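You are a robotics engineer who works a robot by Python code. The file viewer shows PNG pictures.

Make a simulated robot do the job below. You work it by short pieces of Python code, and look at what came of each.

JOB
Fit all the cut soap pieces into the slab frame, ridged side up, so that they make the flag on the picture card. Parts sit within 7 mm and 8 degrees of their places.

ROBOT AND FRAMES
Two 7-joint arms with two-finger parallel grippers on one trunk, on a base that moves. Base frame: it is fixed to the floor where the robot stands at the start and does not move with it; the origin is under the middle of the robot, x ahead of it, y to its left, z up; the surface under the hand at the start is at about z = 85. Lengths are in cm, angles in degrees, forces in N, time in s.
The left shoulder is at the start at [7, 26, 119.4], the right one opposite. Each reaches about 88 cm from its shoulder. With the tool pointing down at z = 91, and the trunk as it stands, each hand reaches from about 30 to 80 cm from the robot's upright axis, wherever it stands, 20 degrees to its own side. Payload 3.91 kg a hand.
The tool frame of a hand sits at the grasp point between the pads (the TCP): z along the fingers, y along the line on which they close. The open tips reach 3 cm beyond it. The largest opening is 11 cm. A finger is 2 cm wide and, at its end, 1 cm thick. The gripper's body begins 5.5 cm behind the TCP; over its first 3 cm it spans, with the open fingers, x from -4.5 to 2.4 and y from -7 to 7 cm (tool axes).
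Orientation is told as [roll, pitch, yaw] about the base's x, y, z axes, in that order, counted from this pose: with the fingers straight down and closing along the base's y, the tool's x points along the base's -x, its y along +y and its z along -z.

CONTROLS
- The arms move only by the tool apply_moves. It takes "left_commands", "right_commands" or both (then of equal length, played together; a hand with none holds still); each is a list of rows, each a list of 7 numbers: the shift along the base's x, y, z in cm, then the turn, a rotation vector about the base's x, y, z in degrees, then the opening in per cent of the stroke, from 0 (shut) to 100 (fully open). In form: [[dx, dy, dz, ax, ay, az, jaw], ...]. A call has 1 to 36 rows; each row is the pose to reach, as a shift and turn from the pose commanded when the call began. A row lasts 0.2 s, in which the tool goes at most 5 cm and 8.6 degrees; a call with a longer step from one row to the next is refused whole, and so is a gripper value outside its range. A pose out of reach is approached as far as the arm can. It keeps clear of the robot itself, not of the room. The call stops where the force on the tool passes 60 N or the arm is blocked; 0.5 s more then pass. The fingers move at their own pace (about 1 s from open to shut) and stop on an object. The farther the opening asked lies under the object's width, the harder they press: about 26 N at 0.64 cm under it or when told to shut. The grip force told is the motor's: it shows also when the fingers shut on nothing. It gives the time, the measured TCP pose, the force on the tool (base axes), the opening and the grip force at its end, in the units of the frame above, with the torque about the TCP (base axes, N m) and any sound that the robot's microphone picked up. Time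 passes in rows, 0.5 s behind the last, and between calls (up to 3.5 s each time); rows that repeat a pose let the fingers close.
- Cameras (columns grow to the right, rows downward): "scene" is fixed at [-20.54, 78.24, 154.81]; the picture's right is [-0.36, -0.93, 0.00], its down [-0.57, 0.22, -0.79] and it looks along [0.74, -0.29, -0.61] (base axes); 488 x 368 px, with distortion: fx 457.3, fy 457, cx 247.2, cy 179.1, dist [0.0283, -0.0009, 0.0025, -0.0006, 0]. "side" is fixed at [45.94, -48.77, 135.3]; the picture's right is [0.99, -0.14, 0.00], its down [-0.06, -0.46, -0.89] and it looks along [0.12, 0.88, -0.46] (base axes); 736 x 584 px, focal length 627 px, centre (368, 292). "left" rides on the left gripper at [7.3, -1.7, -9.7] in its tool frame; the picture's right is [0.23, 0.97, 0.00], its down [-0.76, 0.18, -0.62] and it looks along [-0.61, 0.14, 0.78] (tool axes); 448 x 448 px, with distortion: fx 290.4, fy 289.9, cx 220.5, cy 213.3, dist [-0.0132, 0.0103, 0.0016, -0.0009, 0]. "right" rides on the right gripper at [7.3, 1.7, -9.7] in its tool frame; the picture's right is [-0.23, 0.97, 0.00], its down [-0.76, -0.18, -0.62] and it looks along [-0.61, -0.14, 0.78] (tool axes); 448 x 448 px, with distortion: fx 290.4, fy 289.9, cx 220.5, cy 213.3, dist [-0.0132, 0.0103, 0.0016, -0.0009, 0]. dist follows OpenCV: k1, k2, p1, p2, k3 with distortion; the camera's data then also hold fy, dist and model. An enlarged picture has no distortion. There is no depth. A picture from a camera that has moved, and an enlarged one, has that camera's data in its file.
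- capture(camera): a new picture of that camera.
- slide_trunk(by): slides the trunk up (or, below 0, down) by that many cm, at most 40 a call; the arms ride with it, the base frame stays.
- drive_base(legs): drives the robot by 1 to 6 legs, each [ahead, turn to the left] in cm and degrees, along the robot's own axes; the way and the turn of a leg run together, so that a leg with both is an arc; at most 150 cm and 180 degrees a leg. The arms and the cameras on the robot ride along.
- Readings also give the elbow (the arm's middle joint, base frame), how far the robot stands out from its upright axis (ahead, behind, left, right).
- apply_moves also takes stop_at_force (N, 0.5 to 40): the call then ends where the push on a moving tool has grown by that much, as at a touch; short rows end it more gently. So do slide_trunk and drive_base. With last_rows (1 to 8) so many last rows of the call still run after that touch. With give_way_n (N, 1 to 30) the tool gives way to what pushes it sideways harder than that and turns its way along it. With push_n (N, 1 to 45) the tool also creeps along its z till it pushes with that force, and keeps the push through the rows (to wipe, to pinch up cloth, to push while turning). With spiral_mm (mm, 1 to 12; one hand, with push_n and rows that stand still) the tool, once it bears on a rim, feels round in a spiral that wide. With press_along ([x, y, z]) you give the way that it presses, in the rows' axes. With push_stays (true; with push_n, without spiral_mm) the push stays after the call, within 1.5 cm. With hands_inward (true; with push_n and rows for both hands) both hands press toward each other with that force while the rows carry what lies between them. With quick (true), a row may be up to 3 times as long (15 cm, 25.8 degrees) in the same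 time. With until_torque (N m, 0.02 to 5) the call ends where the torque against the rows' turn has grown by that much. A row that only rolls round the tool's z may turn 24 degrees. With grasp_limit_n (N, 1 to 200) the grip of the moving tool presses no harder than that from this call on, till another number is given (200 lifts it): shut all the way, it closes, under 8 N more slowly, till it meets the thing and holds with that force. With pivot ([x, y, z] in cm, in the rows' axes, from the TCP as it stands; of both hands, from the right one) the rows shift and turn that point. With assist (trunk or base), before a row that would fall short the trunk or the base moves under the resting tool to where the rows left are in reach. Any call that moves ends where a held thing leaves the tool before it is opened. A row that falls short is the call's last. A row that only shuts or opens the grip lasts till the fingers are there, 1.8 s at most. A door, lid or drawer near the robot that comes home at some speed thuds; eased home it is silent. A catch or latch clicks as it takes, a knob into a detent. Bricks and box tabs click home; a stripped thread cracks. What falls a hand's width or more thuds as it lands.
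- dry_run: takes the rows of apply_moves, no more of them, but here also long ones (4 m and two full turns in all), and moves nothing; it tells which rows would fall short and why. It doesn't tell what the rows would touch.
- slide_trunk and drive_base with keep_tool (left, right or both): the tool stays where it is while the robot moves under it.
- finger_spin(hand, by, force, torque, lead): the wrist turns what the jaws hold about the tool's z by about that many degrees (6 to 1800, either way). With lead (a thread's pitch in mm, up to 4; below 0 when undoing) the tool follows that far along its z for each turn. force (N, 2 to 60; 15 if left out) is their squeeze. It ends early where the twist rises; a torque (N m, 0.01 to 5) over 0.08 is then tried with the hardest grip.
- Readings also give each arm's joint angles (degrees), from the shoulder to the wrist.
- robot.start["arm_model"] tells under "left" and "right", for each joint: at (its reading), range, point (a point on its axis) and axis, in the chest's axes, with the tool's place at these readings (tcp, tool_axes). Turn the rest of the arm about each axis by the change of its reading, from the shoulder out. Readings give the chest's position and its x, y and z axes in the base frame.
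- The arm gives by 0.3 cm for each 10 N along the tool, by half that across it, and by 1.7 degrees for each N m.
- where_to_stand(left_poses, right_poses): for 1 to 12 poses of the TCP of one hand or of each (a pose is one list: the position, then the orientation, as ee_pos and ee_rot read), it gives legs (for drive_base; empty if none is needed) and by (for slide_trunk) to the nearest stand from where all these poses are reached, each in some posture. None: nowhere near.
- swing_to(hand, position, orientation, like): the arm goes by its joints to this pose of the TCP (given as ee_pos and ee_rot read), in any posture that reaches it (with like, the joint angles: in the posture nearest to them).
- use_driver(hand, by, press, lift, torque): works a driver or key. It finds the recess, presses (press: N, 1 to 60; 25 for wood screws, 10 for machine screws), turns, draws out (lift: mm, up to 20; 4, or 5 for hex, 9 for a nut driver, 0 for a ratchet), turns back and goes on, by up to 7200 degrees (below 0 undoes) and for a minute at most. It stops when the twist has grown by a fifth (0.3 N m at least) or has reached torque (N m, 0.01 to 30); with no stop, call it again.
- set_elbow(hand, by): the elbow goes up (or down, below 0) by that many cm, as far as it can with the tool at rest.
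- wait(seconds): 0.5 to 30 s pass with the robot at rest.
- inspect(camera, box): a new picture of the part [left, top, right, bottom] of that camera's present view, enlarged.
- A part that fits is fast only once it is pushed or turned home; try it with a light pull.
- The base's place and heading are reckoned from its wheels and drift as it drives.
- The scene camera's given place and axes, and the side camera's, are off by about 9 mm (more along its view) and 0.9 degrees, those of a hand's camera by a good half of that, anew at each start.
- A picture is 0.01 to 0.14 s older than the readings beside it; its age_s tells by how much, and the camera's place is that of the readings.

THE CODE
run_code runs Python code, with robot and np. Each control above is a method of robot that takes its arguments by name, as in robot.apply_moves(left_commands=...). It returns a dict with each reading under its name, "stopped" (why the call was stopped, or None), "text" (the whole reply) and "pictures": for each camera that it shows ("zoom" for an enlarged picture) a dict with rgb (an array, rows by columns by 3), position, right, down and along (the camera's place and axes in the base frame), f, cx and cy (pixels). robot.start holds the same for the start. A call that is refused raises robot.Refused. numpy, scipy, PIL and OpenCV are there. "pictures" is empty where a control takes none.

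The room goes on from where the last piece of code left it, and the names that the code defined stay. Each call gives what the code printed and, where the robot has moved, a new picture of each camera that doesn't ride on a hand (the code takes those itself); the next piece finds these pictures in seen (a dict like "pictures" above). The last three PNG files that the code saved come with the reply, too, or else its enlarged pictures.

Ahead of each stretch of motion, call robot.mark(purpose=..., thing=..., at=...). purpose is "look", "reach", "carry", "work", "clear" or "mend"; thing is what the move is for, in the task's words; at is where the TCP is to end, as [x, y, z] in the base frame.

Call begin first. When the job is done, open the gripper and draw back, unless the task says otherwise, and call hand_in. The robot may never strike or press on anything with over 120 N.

Request:
begin()

```text
The code runs in /workdir/runs/start0.
time: 0.0
left_ee_pos: [35.6, 52.42, 118.24]
left_ee_rot: [0.0, 0.0, 0.0]
left_ft_force: [0.5, 0.3, 1.3]
left_torque: [0.03, 0.02, -0.05]
left_opening: 10.96
left_finger_force: 0.0
left_joint angles: [-0.3, 135.6, 2.3, 111.5, -71.0, 42.3, 120.0]
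left_elbow: [10.35, 52.48, 146.48]
right_ee_pos: [44.86, 8.59, 120.25]
right_ee_rot: [-0.1, 0.0, 0.0]
right_ft_force: [0.3, 0.6, -0.3]
right_torque: [-0.02, -0.01, 0.0]
right_opening: 10.99
right_finger_force: 0.1
right_joint angles: [142.8, -14.7, -114.6, 78.6, -59.6, 57.3, -172.1]
right_elbow: [29.74, -13.48, 147.15]
trunk travel left (down, up): [-70.4, 23.6]
robot x, y, heading: [0.27, 0.01, 0.0]
stands out: [49.6, 28.4, 60.4, 32.9]
chest position: [0.07, 0.03, 119.4]
chest axes: [[1.0, 0.0, -0.0001], [0.0, 1.0, -0.0003], [0.0001, 0.0003, 1.0]]
at 0 s; pictures: scene, side
```

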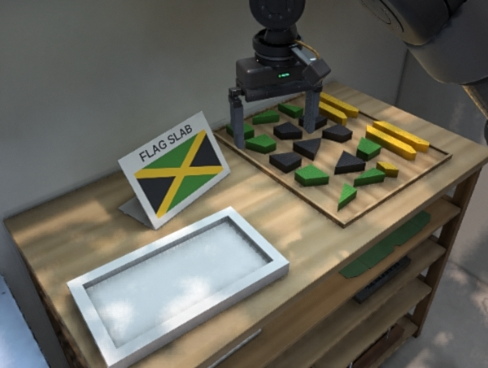

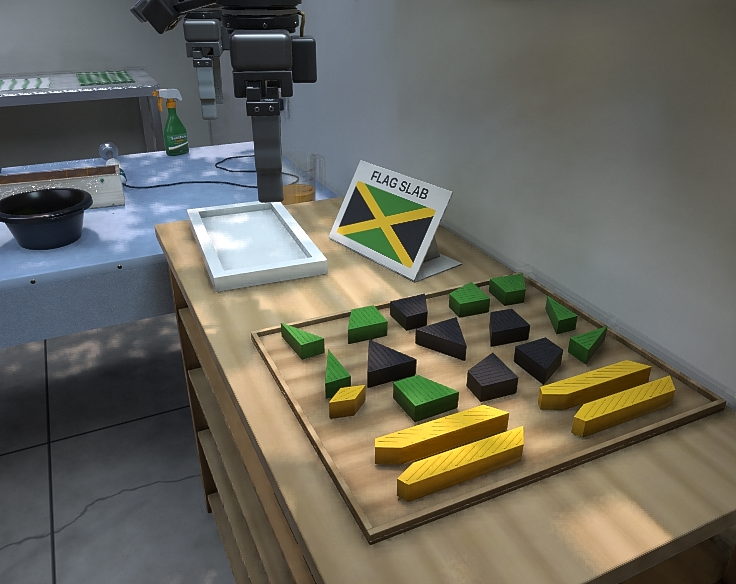

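```python
import numpy as np, cv2
from PIL import Image
print(robot.start.keys())
for k,v in robot.start['pictures'].items():
    print(k, {a:(b if a!='rgb' else b.shape) for a,b in v.items()})
print(robot.start['arm_model'])
def save(p,name):
    Image.fromarray(p['rgb'] if isinstance(p,dict) else p).save(name)
r=robot.inspect(camera='side',box=[240,250,736,560]); z1=r['pictures']['zoom']; print({a:(b if a!='rgb' else b.shape) for a,b in z1.items()})
save(z1,'z1.png')
r=robot.capture(camera='right'); R0=r['pictures']['right']; save(R0,'r0.png')
r=robot.capture(camera='left'); L0=r['pictures']['left']; save(L0,'l0.png')
print({a:(b if a!='rgb' else b.shape) for a,b in R0.items()})
```

```text
dict_keys(['stopped', 'text', 'time', 'left_ee_pos', 'left_ee_rot', 'left_ft_force', 'left_torque', 'left_opening', 'left_finger_force', 'left_joint angles', 'left_elbow', 'right_ee_pos', 'right_ee_rot', 'right_ft_force', 'right_torque', 'right_opening', 'right_finger_force', 'right_joint angles', 'right_elbow', 'trunk travel left (down, up)', 'robot x, y, heading', 'stands out', 'chest position', 'chest axes', 'pictures', 'arm_model'])
scene {'position': array([-20.54,  78.24, 154.81]), 'right': array([-0.3643, -0.9313,  0.    ]), 'down': array([-0.5661,  0.2214, -0.7941]), 'along': array([ 0.7395, -0.2892, -0.6078]), 'f': 457.3, 'cx': 247.2, 'cy': 179.1, 'fy': 457.0, 'dist': array([ 0.0283, -0.0009,  0.0025, -0.0006,  0.    ]), 'model': 'radial', 'age_s': 0.061, 'rgb': (368, 488, 3)}
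right {'position': array([ 37.53,  10.35, 129.96]), 'right': array([ 0.2272,  0.9738, -0.001 ]), 'down': array([ 0.7617, -0.1771,  0.6233]), 'along': array([ 0.6068, -0.1424, -0.7821]), 'f': 290.4, 'cx': 220.5, 'cy': 213.3, 'fy': 289.9, 'dist': array([-0.0132,  0.0103,  0.0016, -0.0009,  0.    ]), 'model': 'radial', 'age_s': 0.051, 'rgb': (448, 448, 3)}
left {'position': array([ 28.25,  50.8 , 128.07]), 'right': array([-2.269e-01,  9.740e-01,  5.000e-04]), 'down': array([0.7628, 0.1775, 0.6218]), 'along': array([ 0.6055,  0.1415, -0.7832]), 'f': 290.4, 'cx': 220.5, 'cy': 213.3, 'fy': 289.9, 'dist': array([-0.0132,  0.0103,  0.0016, -0.0009,  0.    ]), 'model': 'radial', 'age_s': 0.045, 'rgb': (448, 448, 3)}
side {'position': array([ 45.94, -48.77, 135.3 ]), 'right': array([ 0.9908, -0.1355,  0.    ]), 'down': array([-0.0626, -0.4577, -0.8869]), 'along': array([ 0.1201,  0.8787, -0.4619]), 'f': 626.8, 'cx': 368.0, 'cy': 292.0, 'age_s': 0.095, 'rgb': (584, 736, 3)}
{'left': {'at': [-0.34, 135.56, 2.32, 111.48, -71.03, 42.28, 119.98], 'range': [[-66.0, 170.0], [-23.0, 147.0], [-147.0, 147.0], [2.0, 144.0], [-84.0, 84.0], [-115.0, 115.0], [-172.0, 172.0]], 'point': [[6.99, 18.75, 0.01], [6.99, 25.98, 0.02], [7.03, 33.93, 8.12], [10.24, 52.38, 27.11], [32.93, 47.8, 23.61], [35.54, 52.31, 17.88], [35.54, 52.31, 12.38]], 'axis': [[0.0, -1.0, -0.0003], [1.0, 0.0, -0.0058], [-0.0042, -0.7, -0.7142], [0.0363, 0.7136, -0.6996], [-0.3697, -0.6408, -0.6728], [-0.8662, 0.4997, 0.0], [0.0, -0.0001, 1.0]], 'slides': [False, False, False, False, False, False, False], 'tcp': [35.54, 52.32, -1.12], 'tool_axes': [[-1.0, 0.0001, 0.0], [0.0001, 1.0, 0.0001], [0.0, 0.0001, -1.0]]}, 'right': {'at': [142.83, -14.72, -114.57, 78.59, -59.56, 57.32, -172.08], 'range': [[-66.0, 170.0], [-23.0, 147.0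], [-147.0, 147.0], [2.0, 144.0], [-84.0, 84.0], [-115.0, 115.0], [-172.0, 172.0]], 'point': [[6.99, -18.81, 0.0], [6.99, -26.05, 0.0], [13.62, -23.17, 8.75], [29.69, -13.71, 27.82], [38.39, 7.7, 24.07], [44.86, 8.6, 19.89], [44.86, 8.59, 14.39]], 'axis': [[0.0, -1.0, -0.0003], [0.7969, 0.0002, -0.6041], [0.5843, 0.2539, 0.7708], [-0.7886, 0.4021, 0.4653], [0.5347, 0.0748, 0.8417], [-0.1378, 0.9905, -0.0005], [0.0, -0.0005, -1.0]], 'slides': [False, False, False, False, False, False, False], 'tcp': [44.86, 8.59, 0.89], 'tool_axes': [[-1.0, 0.0, 0.0], [0.0, 1.0, -0.0005], [0.0, -0.0005, -1.0]]}}
{'position': array([ 45.94, -48.77, 135.3 ]), 'right': array([ 0.9908, -0.1355,  0.    ]), 'down': array([-0.0626, -0.4577, -0.8869]), 'along': array([ 0.1201,  0.8787, -0.4619]), 'f': 930.0, 'cx': 189.9, 'cy': 150.7, 'age_s': 0.095, 'rgb': (584, 736, 3)}
{'position': array([ 37.53,  10.35, 129.96]), 'right': array([ 0.2272,  0.9738, -0.001 ]), 'down': array([ 0.7617, -0.1771,  0.6233]), 'along': array([ 0.6068, -0.1424, -0.7821]), 'f': 290.4, 'cx': 220.5, 'cy': 213.3, 'fy': 289.9, 'dist': array([-0.0132,  0.0103,  0.0016, -0.0009,  0.    ]), 'model': 'radial', 'age_s': 0.051, 'rgb': (448, 448, 3)}
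at 0 s; pictures: z1.png, r0.png, l0.png
```

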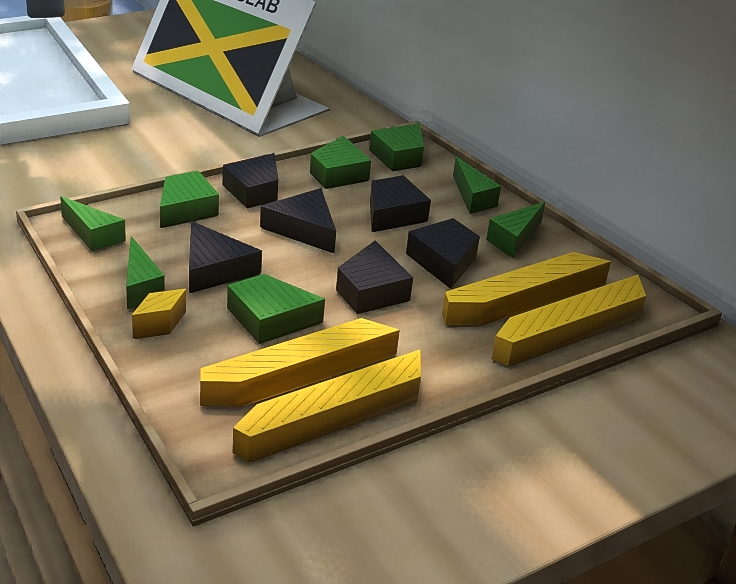

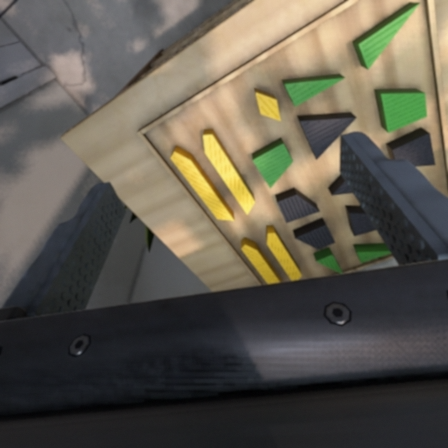

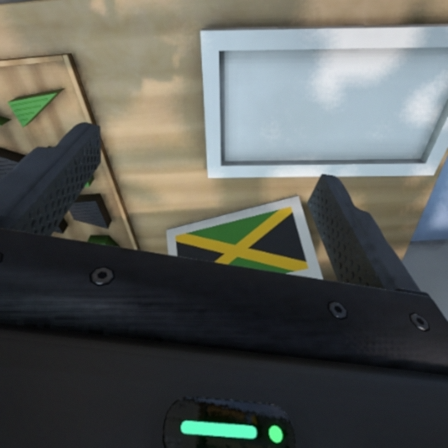

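```python
def zoom(cam,box,name=None):
    p=robot.inspect(camera=cam,box=box)['pictures']['zoom']
    if name: save(p,name)
    return p
zc=zoom('side',[320,150,480,290],'a.png')
zc2=zoom('scene',[105,105,245,235],'b.png')
zf=zoom('side',[170,185,345,305],'c.png')
```

```text
at 0 s; pictures: a.png, b.png, c.png
```

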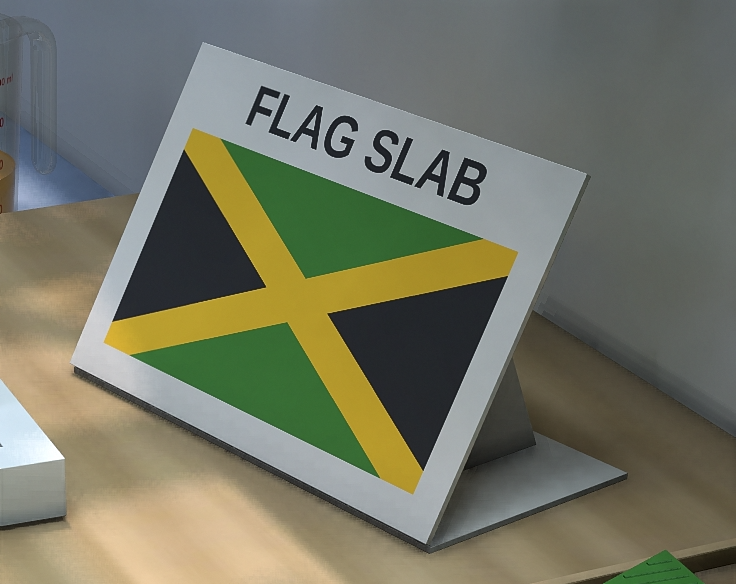

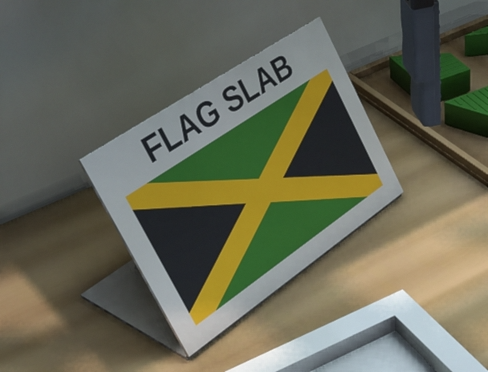

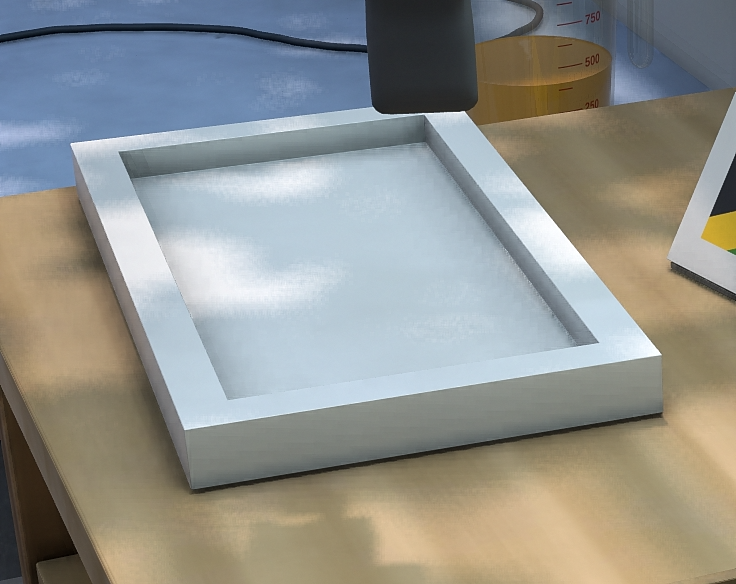

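```python
zA=zoom('side',[270,290,430,420],'a.png')
zB=zoom('side',[385,265,545,395],'b.png')
zC=zoom('side',[470,265,630,395],'c.png')
```

```text
at 0 s; pictures: a.png, b.png, c.png
```

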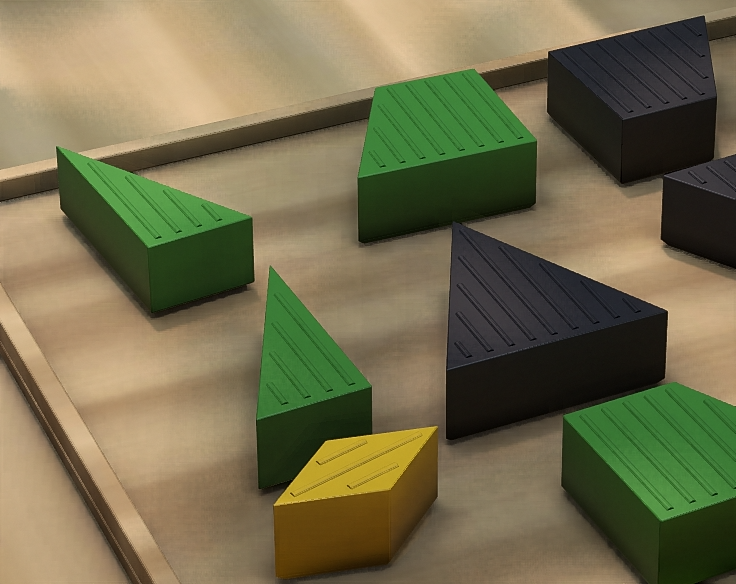

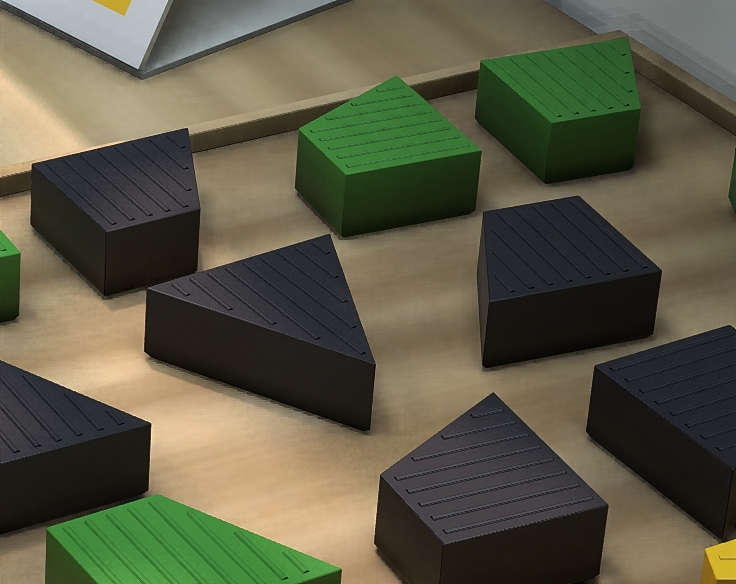

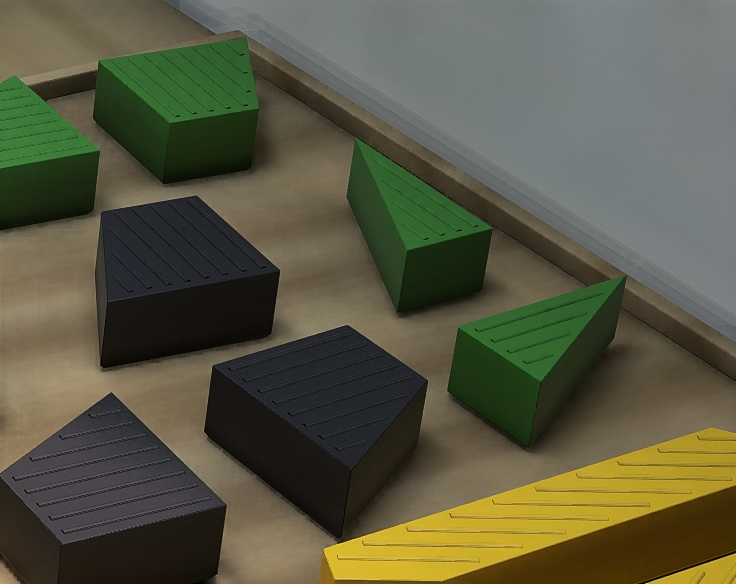

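```python
zD=zoom('side',[365,368,535,503],'a.png')
zE=zoom('side',[525,330,685,457],'b.png')
zF=zoom('side',[380,335,540,462],'c.png')
```

```text
at 0 s; pictures: a.png, b.png, c.png
```

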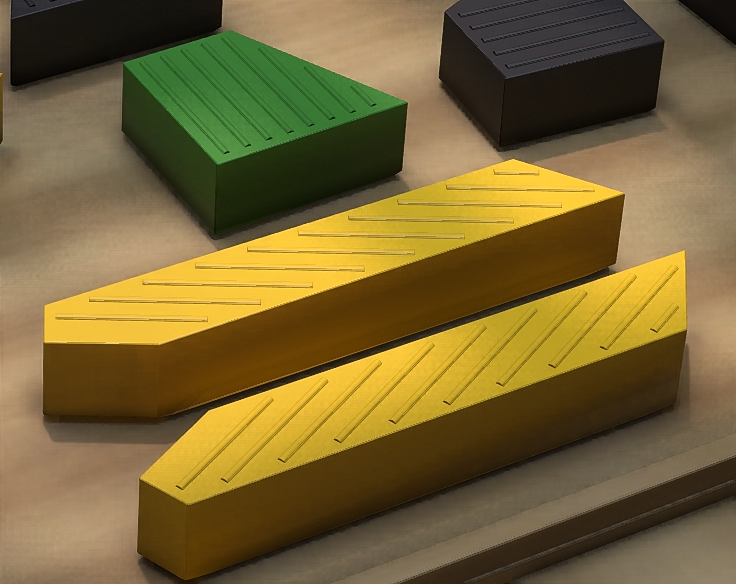

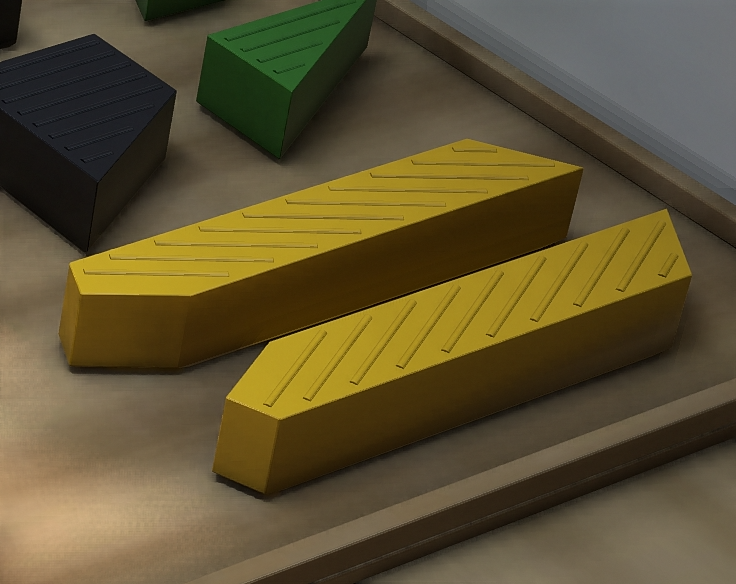

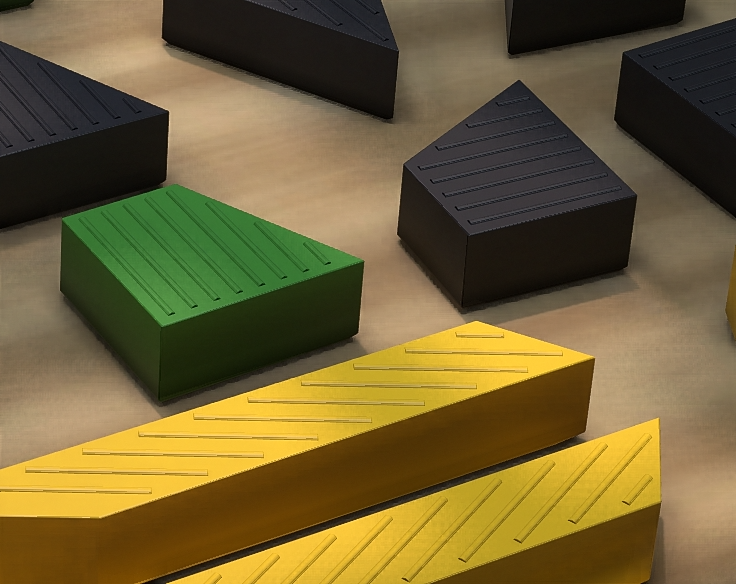

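```python
zR1=zoom('right',[250,0,448,198],'a.png')
zR2=zoom('right',[150,90,350,290],'b.png')
zL1=zoom('left',[190,0,448,258],'c.png')
for z in (zR1,zR2,zL1): print({a:(b if a!='rgb' else b.shape) for a,b in z.items()})
```

```text
{'position': array([ 37.53,  10.35, 129.96]), 'right': array([ 0.2272,  0.9738, -0.001 ]), 'down': array([ 0.7617, -0.1771,  0.6233]), 'along': array([ 0.6068, -0.1424, -0.7821]), 'f': 649.6, 'cx': -65.5, 'cy': 482.2, 'age_s': 0.051, 'rgb': (448, 448, 3)}
{'position': array([ 37.53,  10.35, 129.96]), 'right': array([ 0.2272,  0.9738, -0.001 ]), 'down': array([ 0.7617, -0.1771,  0.6233]), 'along': array([ 0.6068, -0.1424, -0.7821]), 'f': 646.3, 'cx': 157.4, 'cy': 276.8, 'age_s': 0.051, 'rgb': (448, 448, 3)}
{'position': array([ 28.25,  50.8 , 128.07]), 'right': array([-2.269e-01,  9.740e-01,  5.000e-04]), 'down': array([0.7628, 0.1775, 0.6218]), 'along': array([ 0.6055,  0.1415, -0.7832]), 'f': 499.8, 'cx': 53.0, 'cy': 370.8, 'age_s': 0.045, 'rgb': (448, 448, 3)}
at 0 s; pictures: a.png, b.png, c.png
```

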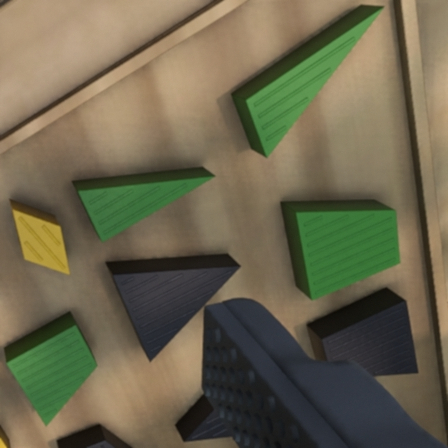

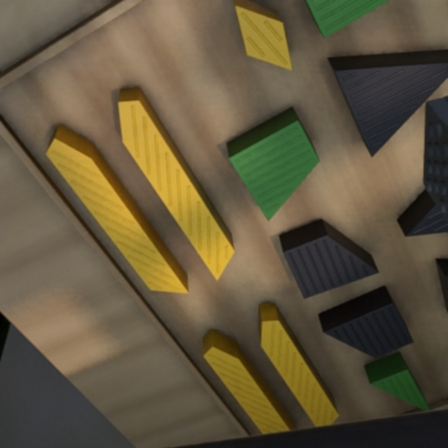

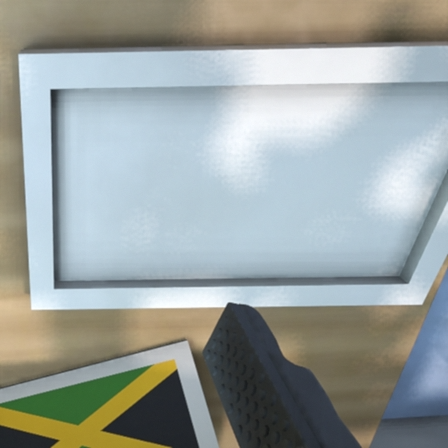

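```python
def ray(p,uv):
    u,v=uv
    x=(u-p['cx'])/p['f']; y=(v-p['cy'])/p.get('fy',p['f'])
    if 'dist' in p and p['dist'] is not None:
        xy=cv2.undistortPoints(np.array([[[x,y]]],float),np.eye(3),np.array(p['dist'],float))[0,0]; x,y=xy
    d=np.array(p['along'])+x*np.array(p['right'])+y*np.array(p['down'])
    return np.array(p['position'],float), d/np.linalg.norm(d)
def bp(p,uv,z):
    o,d=ray(p,uv); return o+d*(z-o[2])/d[2]
def proj(p,P):
    P=np.atleast_2d(P)-np.array(p['position'])
    c=np.stack([P@p['right'],P@p['down'],P@p['along']],1)
    x=c[:,0]/c[:,2]; y=c[:,1]/c[:,2]
    if 'dist' in p and p['dist'] is not None:
        k1,k2,p1,p2,k3=p['dist']; r2=x*x+y*y; k=1+k1*r2+k2*r2**2+k3*r2**3
        x,y=x*k+2*p1*x*y+p2*(r2+2*x*x), y*k+p1*(r2+2*y*y)+2*p2*x*y
    return np.stack([x*p['f']+p['cx'],y*p.get('fy',p['f'])+p['cy']],1)
def tri(obs):
    A=np.zeros((3,3));b=np.zeros(3)
    for p,uv in obs:
        o,d=ray(p,uv); M=np.eye(3)-np.outer(d,d); A+=M; b+=M@o
    X=np.linalg.solve(A,b)
    return X,[np.linalg.norm(np.cross(X-ray(p,uv)[0],ray(p,uv)[1])) for p,uv in obs]
np.set_printoptions(precision=2,suppress=True,linewidth=160)
for a,b in [((57,147),(383,8)),((149,249),(248,101)),((253,217),(268,157)),((271,265),(215,176)),((372,386),(103,241)),((454,221),(240,266)),((668,310),(150,361)),((438,427),(69,274))]:
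    print(tri([(zA,a),(zR1,b)]))
for a,b in [((625,193),(218,280)),((514,159),(234,253))]:
    print(tri([(zD,a),(zR2,b)]))
print('frame')
for a,b in [((184,430),(19,54)),((662,355),(31,309)),((227,399),(51,89)),((599,342),(54,288)),((426,115),(407,283))]:
    print(tri([(zf,a),(zL1,b)]))
SV={'GT1':(zA,[(57,147),(253,217),(149,249)]),'GT2':(zA,[(271,265),(372,386),(257,420)]),
'GQ1':(zA,[(375,87),(474,69),(537,141),(358,179)]),'BT1':(zA,[(454,221),(668,310),(447,370)]),
'YD':(zA,[(326,440),(438,427),(389,490),(274,506)]),
'BQ1':(zB,[(32,165),(188,128),(200,209),(106,232)]),'BT2':(zB,[(147,287),(330,234),(376,363)]),
'GQ2':(zB,[(299,129),(396,75),(481,152),(345,174)]),'GQ3':(zB,[(480,61),(627,37),(640,108),(551,123)]),
'BQ2':(zB,[(484,212),(579,196),(661,270),(489,301)]),'BQ3':(zB,[(493,392),(608,505),(443,544),(380,476)]),
'GT3':(zC,[(356,137),(492,230),(407,251)]),'GT4':(zC,[(458,328),(627,275),(541,382)]),'BQ4':(zC,[(213,366),(348,325),(428,380),(351,471)]),
'GQ4':(zD,[(124,62),(230,31),(408,102),(217,164)]),
'Y1':(zD,[(45,305),(514,159),(625,193),(160,345),(44,343)]),'Y2':(zD,[(139,480),(209,409),(685,250),(687,330),(188,504)]),
'Y3':(zE,[(70,262),(468,138),(584,168),(193,295),(80,294)]),'Y4':(zE,[(227,399),(270,341),(667,208),(692,275),(278,420)])}
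def desc(P):
    P=np.array(P)[:,:2]; e=np.roll(P,-1,0)-P; L=np.linalg.norm(e,axis=1)
    ang=[np.degrees(np.arccos(np.dot(-e[i-1],e[i])/L[i-1]/L[i])) for i in range(len(P))]
    return L,np.array(ang)
for k,(z,pts) in SV.items():
    P=np.array([bp(z,uv,88) for uv in pts]); print(k,P.mean(0),*desc(P))
```

```text
(array([44.24, 32.33, 88.55]), [np.float64(0.24125815256348887), np.float64(0.24125815256349095)])
(array([47.  , 25.88, 88.43]), [np.float64(0.270926943402733), np.float64(0.27092694340272716)])
(array([50.27, 27.18, 88.51]), [np.float64(0.21032528211863447), np.float64(0.21032528211864313)])
(array([50.6 , 24.19, 88.59]), [np.float64(0.21276387284126486), np.float64(0.21276387284125625)])
(array([52.96, 17.49, 88.55]), [np.float64(0.2057394007289767), np.float64(0.20573940072895677)])
(array([56.49, 25.9 , 88.65]), [np.float64(0.21874578643062026), np.float64(0.21874578643062598)])
(array([62.12, 20.11, 88.63]), [np.float64(0.2113087341234381), np.float64(0.2113087341234345)])
(array([54.56, 15.19, 88.61]), [np.float64(0.2084949533412161), np.float64(0.2084949533412109)])
(array([70.7 ,  7.56, 88.63]), [np.float64(0.2742546386688678), np.float64(0.2742546386688775)])
(array([68.12,  9.25, 88.78]), [np.float64(0.31489622244213955), np.float64(0.31489622244214915)])
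frame
(array([32.9 , 49.54, 88.21]), [np.float64(0.0009397068298190539), np.float64(0.0009397068298294711)])
(array([52.57, 54.38, 88.08]), [np.float64(0.0779104257215519), np.float64(0.07791042572155282)])
(array([34.44, 52.12, 88.28]), [np.float64(0.005981071811693007), np.float64(0.005981071811694895)])
(array([49.94, 55.97, 88.13]), [np.float64(0.10368691438891015), np.float64(0.10368691438890186)])
(array([42.42, 86.88, 87.97]), [np.float64(0.19206118700035918), np.float64(0.19206118700037175)])
GT1 [46.95 29.13 88.  ] [8.1  3.66 7.29] [26.89 64.2  88.91]
GT2 [50.9  19.99 88.  ] [7.24 3.63 8.12] [26.57 90.3  63.14]
GQ1 [56.74 33.37 88.  ] [3.66 5.41 6.39 6.18] [114.46  91.78  90.19  63.57]
BT1 [57.88 22.07 88.  ] [8.21 7.37 8.23] [53.29 63.48 63.23]
YD [52.01 14.41 88.  ] [3.21 3.2  3.19 3.27] [124.44  54.31 127.45  53.8 ]
BQ1 [64.51 35.69 88.  ] [6.39 5.99 3.67 5.31] [ 89.86  63.18 116.3   90.67]
BT2 [67.93 27.67 88.  ] [7.3  8.11 8.25] [62.5 64.5 53. ]
GQ2 [74.16 38.22 88.  ] [6.02 6.49 5.32 3.62] [116.72  62.7   88.77  91.82]
GQ3 [82.47 41.16 88.  ] [6.39 6.04 3.7  5.36] [ 90.61  62.97 116.71  89.72]
BQ2 [77.69 29.58 88.  ] [3.66 5.31 6.34 5.94] [116.27  90.53  89.66  63.54]
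BQ3 [71.09 16.68 88.  ] [6.37 5.4  3.59 6.09] [ 63.21  89.65  90.86 116.28]
GT3 [86.96 31.04 88.  ] [7.34 3.55 8.17] [25.79 90.23 63.98]
GT4 [87.68 22.84 88.  ] [7.3  8.09 3.57] [89.29 26.2  64.51]
BQ4 [79.83 20.56 88.  ] [5.4  3.63 6.11 6.4 ] [ 90.2   90.45 116.43  62.92]
GQ4 [61.34 14.21 88.  ] [3.61 6.05 6.4  5.42] [ 89.33 118.15  62.61  89.91]
Y1 [60.8   6.33 88.  ] [14.58  3.19 14.49  2.97  1.45] [116.44 126.96  53.29 153.46  89.85]
Y2 [62.35  1.33 88.  ] [ 3.04 14.47  3.23 14.54  1.38] [ 87.6  151.89  53.76 126.31 120.45]
Y3 [82.87 13.14 88.  ] [14.54  3.19 14.36  3.05  1.46] [118.14 125.97  54.12 154.2   87.56]
Y4 [84.85  8.45 88.  ] [ 3.02 14.43  3.23 14.57  1.35] [ 91.04 152.29  53.22 126.87 116.58]
at 0 s; pictures: none, as the robot has not moved
```

```python
S0=robot.start['pictures']['side']; C0=robot.start['pictures']['scene']
print('card')
for a,b in [((203,43),(80,160)),((587,174),(318,17)),((71,364),(190,357)),((427,543),(403,194))]:
    print(tri([(zc,a),(zc2,b)]))
def zvert(p,top,zt,bot):
    P=bp(p,top,zt); o,d=ray(p,bot); t=((P[:2]-o[:2])@d[:2])/(d[:2]@d[:2]); return (o+t*d)[2]
print('piece bottom',zvert(zA,(447,370),88.5,(447,440)),zvert(zA,(149,249),88.5,(151,315)),zvert(zD,(44,343),88.5,(44,415)))
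print('frame floor',zvert(zf,(426,115),88.1,(427,142)),zvert(zf,(119,152),88.1,(123,178)),'frame bottom',zvert(zf,(184,430),88.1,(191,488)),zvert(zf,(662,355),88.1,(662,413)))
for uv in [(155,225),(215,350),(270,460),(333,583)]: print('edge',bp(S0,uv,85.3))
for uv in [(3,219),(487,143),(440,196),(300,300),(200,367)]: print('edge scene',bp(C0,uv,85.3))
for uv in [(251,333),(371,540),(725,404),(524,273)]: print('tray',bp(S0,uv,86.5))
a=zoom('side',[215,95,325,205],'a.png')
b=zoom('scene',[215,70,335,160],'b.png')
c=zoom('right',[320,110,448,238],'c.png')
```

```text
card
(array([ 61.29,  74.95, 100.36]), [np.float64(0.03171708525493106), np.float64(0.031717085254988044)])
(array([ 74.72,  52.94, 100.54]), [np.float64(0.10758612078410347), np.float64(0.10758612078408428)])
(array([54.02, 70.34, 85.79]), [np.float64(0.14176874070987103), np.float64(0.1417687407098644)])
(array([67.39, 48.35, 85.94]), [np.float64(0.09083473523224034), np.float64(0.09083473523223566)])
piece bottom 86.02345882036865 86.06547039514274 86.10185474755076
frame floor 86.5843596433034 86.67737683901754 frame bottom 85.45245676944964 85.33395992767966
edge [17.35 83.85 85.3 ]
edge [34.22 31.14 85.3 ]
edge [42.25  6.78 85.3 ]
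edge [ 47.98 -10.21  85.3 ]
edge scene [ 70.33 101.12  85.3 ]
edge scene [ 55.29 -22.78  85.3 ]
edge scene [41.25  4.87 85.3 ]
edge scene [26.12 49.48 85.3 ]
edge scene [20.19 70.51 85.3 ]
tray [39.47 33.27 86.5 ]
tray [51.95 -6.93 86.5 ]
tray [98.9   7.85 86.5 ]
tray [87.29 47.58 86.5 ]
at 0 s; pictures: a.png, b.png, c.png
```

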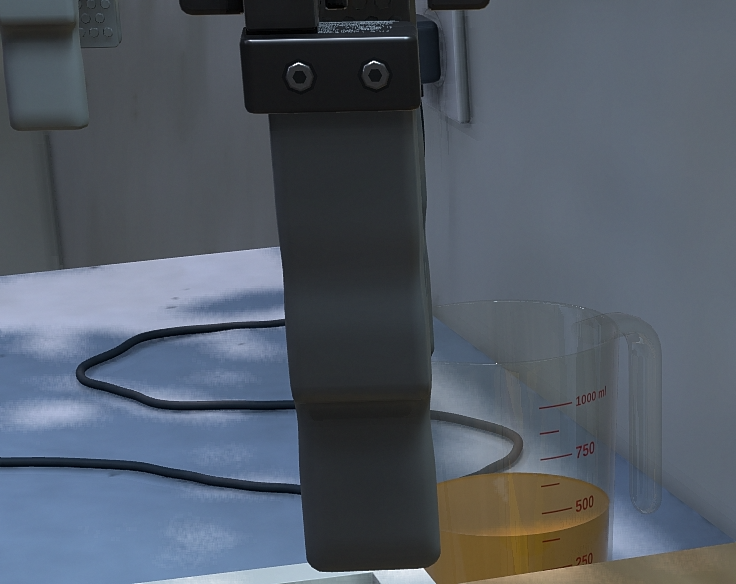

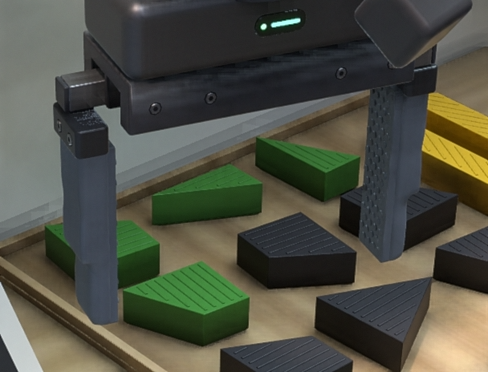

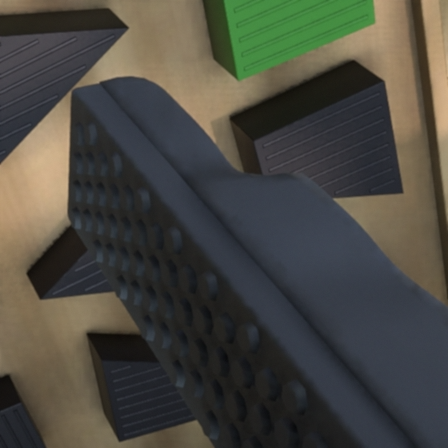

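```python
from scipy.spatial.transform import Rotation as Rot
from scipy.optimize import least_squares
AM=robot.start['arm_model']
def fk(hand,q,all=False):
    m=AM[hand]; R=np.eye(3); t=np.zeros(3); pts=[]
    for i in range(7):
        a=np.array(m['axis'][i]); a=a/np.linalg.norm(a); p=np.array(m['point'][i])
        pts.append(R@p+t)
        Ri=Rot.from_rotvec(a*np.radians(q[i]-m['at'][i])).as_matrix()
        t=t+R@(p-Ri@p); R=R@Ri
    P=R@np.array(m['tcp'])+t; T=R@np.array(m['tool_axes']).T
    return (P,T,np.array(pts)) if all else (P,T)
for h in ('left','right'):
    pts=np.array(AM[h]['point']); print(h,np.linalg.norm(np.diff(pts,axis=0),axis=1),np.linalg.norm(pts[5]-np.array(AM[h]['tcp'])),np.linalg.norm(pts[3]-pts[1]),np.linalg.norm(pts[5]-pts[3]))
    best=0
    for q4 in range(2,144,4):
        q=list(AM[h]['at']); q[3]=q4; P,T,pp=fk(h,q,True); d=np.linalg.norm(pp[5]-pp[1]); 
        if q4<45: print(q4,round(d,1),end='; ')
    print()
poses=[[87,31,91,0,0,0],[87.7,22.8,91,0,0,0],[84.8,8.4,91,0,0,18],[62.3,1.3,91,0,0,18],[82.5,41,91,0,0,0],[47,29,91,0,0,0],[30,80,92,0,0,14],[41,83,92,0,0,14],[37,55,92,0,0,14]]
for h in ('left','right'):
    try:
        r=robot.where_to_stand(**{h+'_poses':poses}); print(h,r['text'])
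    except Exception as e: print(e)
```

```text
left [ 7.23 11.35 26.67 23.41  7.75  5.5 ] 19.000002631578763 37.96565026441665 26.931167817233618
2 64.1; 6 64.2; 10 64.3; 14 64.3; 18 64.2; 22 64.0; 26 63.8; 30 63.5; 34 63.1; 38 62.7; 42 62.2; 
right [ 7.24 11.35 26.67 23.41  7.76  5.5 ] 19.000002631578763 37.96732805979373 28.120275603201332
2 65.4; 6 65.6; 10 65.6; 14 65.6; 18 65.5; 22 65.3; 26 65.1; 30 64.8; 34 64.4; 38 63.9; 42 63.4; 
left legs: [[0.0, -90.0], [-22.5, 0.0], [0.0, 30.0]]
by: 10.0
right legs: [[0.0, -90.0], [-22.5, 0.0], [0.0, 180.0]]
by: 10.0
at 0 s; pictures: scene, side
```

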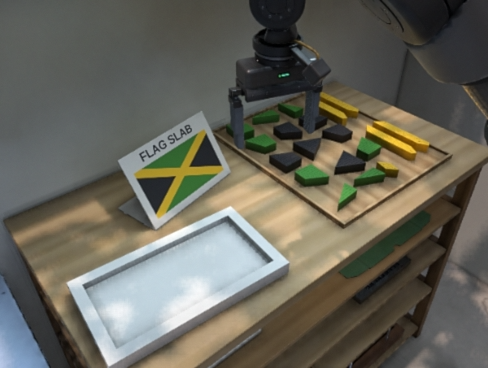

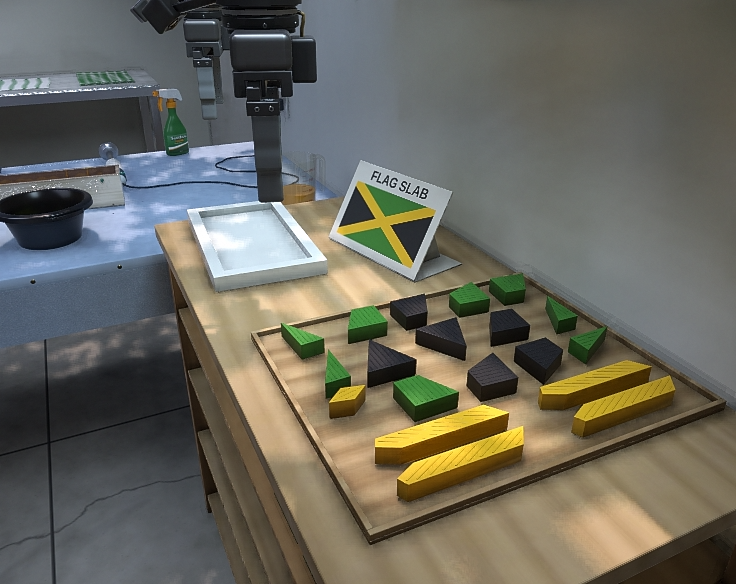

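```python
from scipy.ndimage import map_coordinates, gaussian_filter, gaussian_filter1d
def prep(p):
    if 'lin' not in p:
        im=p['rgb'].astype(float)
        p['lin']=np.stack([gaussian_filter(im[...,c],0.7) for c in range(3)],-1)
    return p['lin']
def edge_pts(p,a,b,w=5,nseg=4,trim=0.12,ok=None):
    """sub-pixel edge points near pixel segment a-b; returns list of (pt,strength)"""
    im=prep(p); a=np.array(a,float); b=np.array(b,float); L=np.linalg.norm(b-a)
    if L<6: return []
    t=(b-a)/L; n=np.array([-t[1],t[0]]); offs=np.arange(-w-2,w+2.01,0.25); out=[]
    bs=np.linspace(trim,1-trim,nseg+1)
    for s0,s1 in zip(bs[:-1],bs[1:]):
        ss=np.linspace(s0*L,s1*L,max(3,int((s1-s0)*L)))
        G=a+ss[:,None,None]*t+offs[None,:,None]*n
        if G[...,0].min()<1 or G[...,1].min()<1 or G[...,0].max()>im.shape[1]-2 or G[...,1].max()>im.shape[0]-2: continue
        mid=a+ss.mean()*t
        if ok is not None and not ok(G): continue
        pr=np.stack([map_coordinates(im[...,c],[G[...,1],G[...,0]],order=1).mean(0) for c in range(3)],-1)
        g=np.linalg.norm(gaussian_filter1d(pr,2,axis=0,order=1),axis=1)*4
        gg=g.copy(); gg[np.abs(offs)>w]=0
        i=int(np.argmax(gg))
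        if g[i]<g[i-1] or g[i]<g[i+1]: continue
        d=0.5*(g[i-1]-g[i+1])/(g[i-1]-2*g[i]+g[i+1]-1e-9)
        out.append((mid+(offs[i]+0.25*d)*n,g[i]))
    return out
def refine_poly(p,pts,w=3):
    pts=np.array(pts,float); lines=[]
    for i in range(len(pts)):
        e=edge_pts(p,pts[i],pts[(i+1)%len(pts)],w=w,nseg=6,trim=0.08)
        Q=np.array([x for x,s in e]) if len(e)>=4 else np.array([pts[i],pts[(i+1)%len(pts)]])
        vx,vy,x0,y0=cv2.fitLine(Q.astype(np.float32),cv2.DIST_HUBER,0.4,0.001,0.001).ravel()
        lines.append(np.cross([x0,y0,1],[x0+vx,y0+vy,1]))
    out=[]
    for i in range(len(pts)):
        x=np.cross(lines[i-1].astype(float),lines[i].astype(float)); out.append(x[:2]/x[2])
    return np.array(out)
SVr={}
for k,(z,pts) in SV.items():
    q=refine_poly(z,pts); SVr[k]=(z,q)
    P=np.array([bp(z,uv,88.5) for uv in q]); print(k,np.abs(q-pts).max().round(1),P.mean(0),*desc(P))
q=refine_poly(zf,[(227,399),(599,342),(426,115),(119,152)]); FRin=q; P=np.array([bp(zf,uv,88.1) for uv in q]); print(q,P,*desc(P))
```

```text
GT1 2.2 [46.91 28.39 88.5 ] [8.14 3.6  7.28] [26.23 63.44 90.33]
GT2 1.9 [50.82 19.3  88.5 ] [7.25 3.63 8.1 ] [26.65 89.77 63.57]
GQ1 1.5 [56.61 32.54 88.5 ] [3.64 5.37 6.37 6.05] [115.99  90.83  89.77  63.42]
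BT1 2.1 [57.72 21.31 88.5 ] [8.23 7.33 8.18] [53.06 63.1  63.84]
YD 2.1 [51.94 13.77 88.5 ] [3.2  3.19 3.24 3.24] [126.43  53.83 126.7   53.03]
BQ1 1.6 [64.33 34.86 88.5 ] [6.32 5.96 3.61 5.37] [ 89.12  63.84 116.48  90.56]
BT2 1.8 [67.66 26.85 88.5 ] [7.3  8.17 8.23] [63.17 63.98 52.86]
GQ2 2.1 [73.88 37.36 88.5 ] [5.97 6.32 5.36 3.69] [115.98  63.98  89.87  90.17]
GQ3 1.2 [82.1  40.23 88.5 ] [6.36 5.99 3.63 5.35] [ 89.69  63.19 116.89  90.23]
BQ2 1.8 [77.34 28.76 88.5 ] [3.67 5.37 6.34 5.99] [116.02  90.5   89.64  63.83]
BQ3 2.0 [70.85 16.02 88.5 ] [6.3  5.32 3.67 5.97] [ 63.84  90.03  90.58 115.55]
GT3 2.3 [86.54 30.28 88.5 ] [7.21 3.62 8.06] [26.69 89.86 63.44]
GT4 1.9 [87.23 22.15 88.5 ] [7.17 7.99 3.6 ] [89.5  26.79 63.71]
BQ4 2.4 [79.47 19.89 88.5 ] [5.37 3.6  5.94 6.3 ] [ 89.02  90.46 116.6   63.92]
GQ4 1.9 [61.17 13.56 88.5 ] [3.66 6.03 6.33 5.39] [ 89.44 116.83  63.3   90.43]
Y1 1.2 [60.63  5.76 88.5 ] [14.43  3.19 14.34  2.92  1.43] [115.66 127.01  53.08 153.88  90.37]
Y2 2.3 [62.16  0.81 88.5 ] [ 2.92 14.34  3.19 14.39  1.42] [ 89.74 153.14  53.36 126.74 117.02]
Y3 1.8 [82.45 12.49 88.5 ] [14.4   3.18 14.28  2.95  1.42] [115.78 127.12  53.02 153.97  90.12]
Y4 2.0 [84.43  7.86 88.5 ] [ 2.94 14.29  3.16 14.38  1.41] [ 89.2  153.2   53.56 126.58 117.47]
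[[226.92 399.9 ]
 [599.02 342.51]
 [423.5  114.16]
 [117.62 151.52]] [[34.41 52.42 88.1 ]
 [50.03 56.1  88.1 ]
 [42.45 86.96 88.1 ]
 [26.87 83.32 88.1 ]] [16.05 31.78 16.   31.81] [90.42 89.49 90.62 89.47]
at 0 s; pictures: none, as the robot has not moved
```

```python
a=zoom('side',[355,425,455,505],'a.png')
b=zoom('side',[315,362,400,430],'b.png')
c=zoom('side',[265,225,340,285],'c.png')
```

```text
at 0 s; pictures: a.png, b.png, c.png
```

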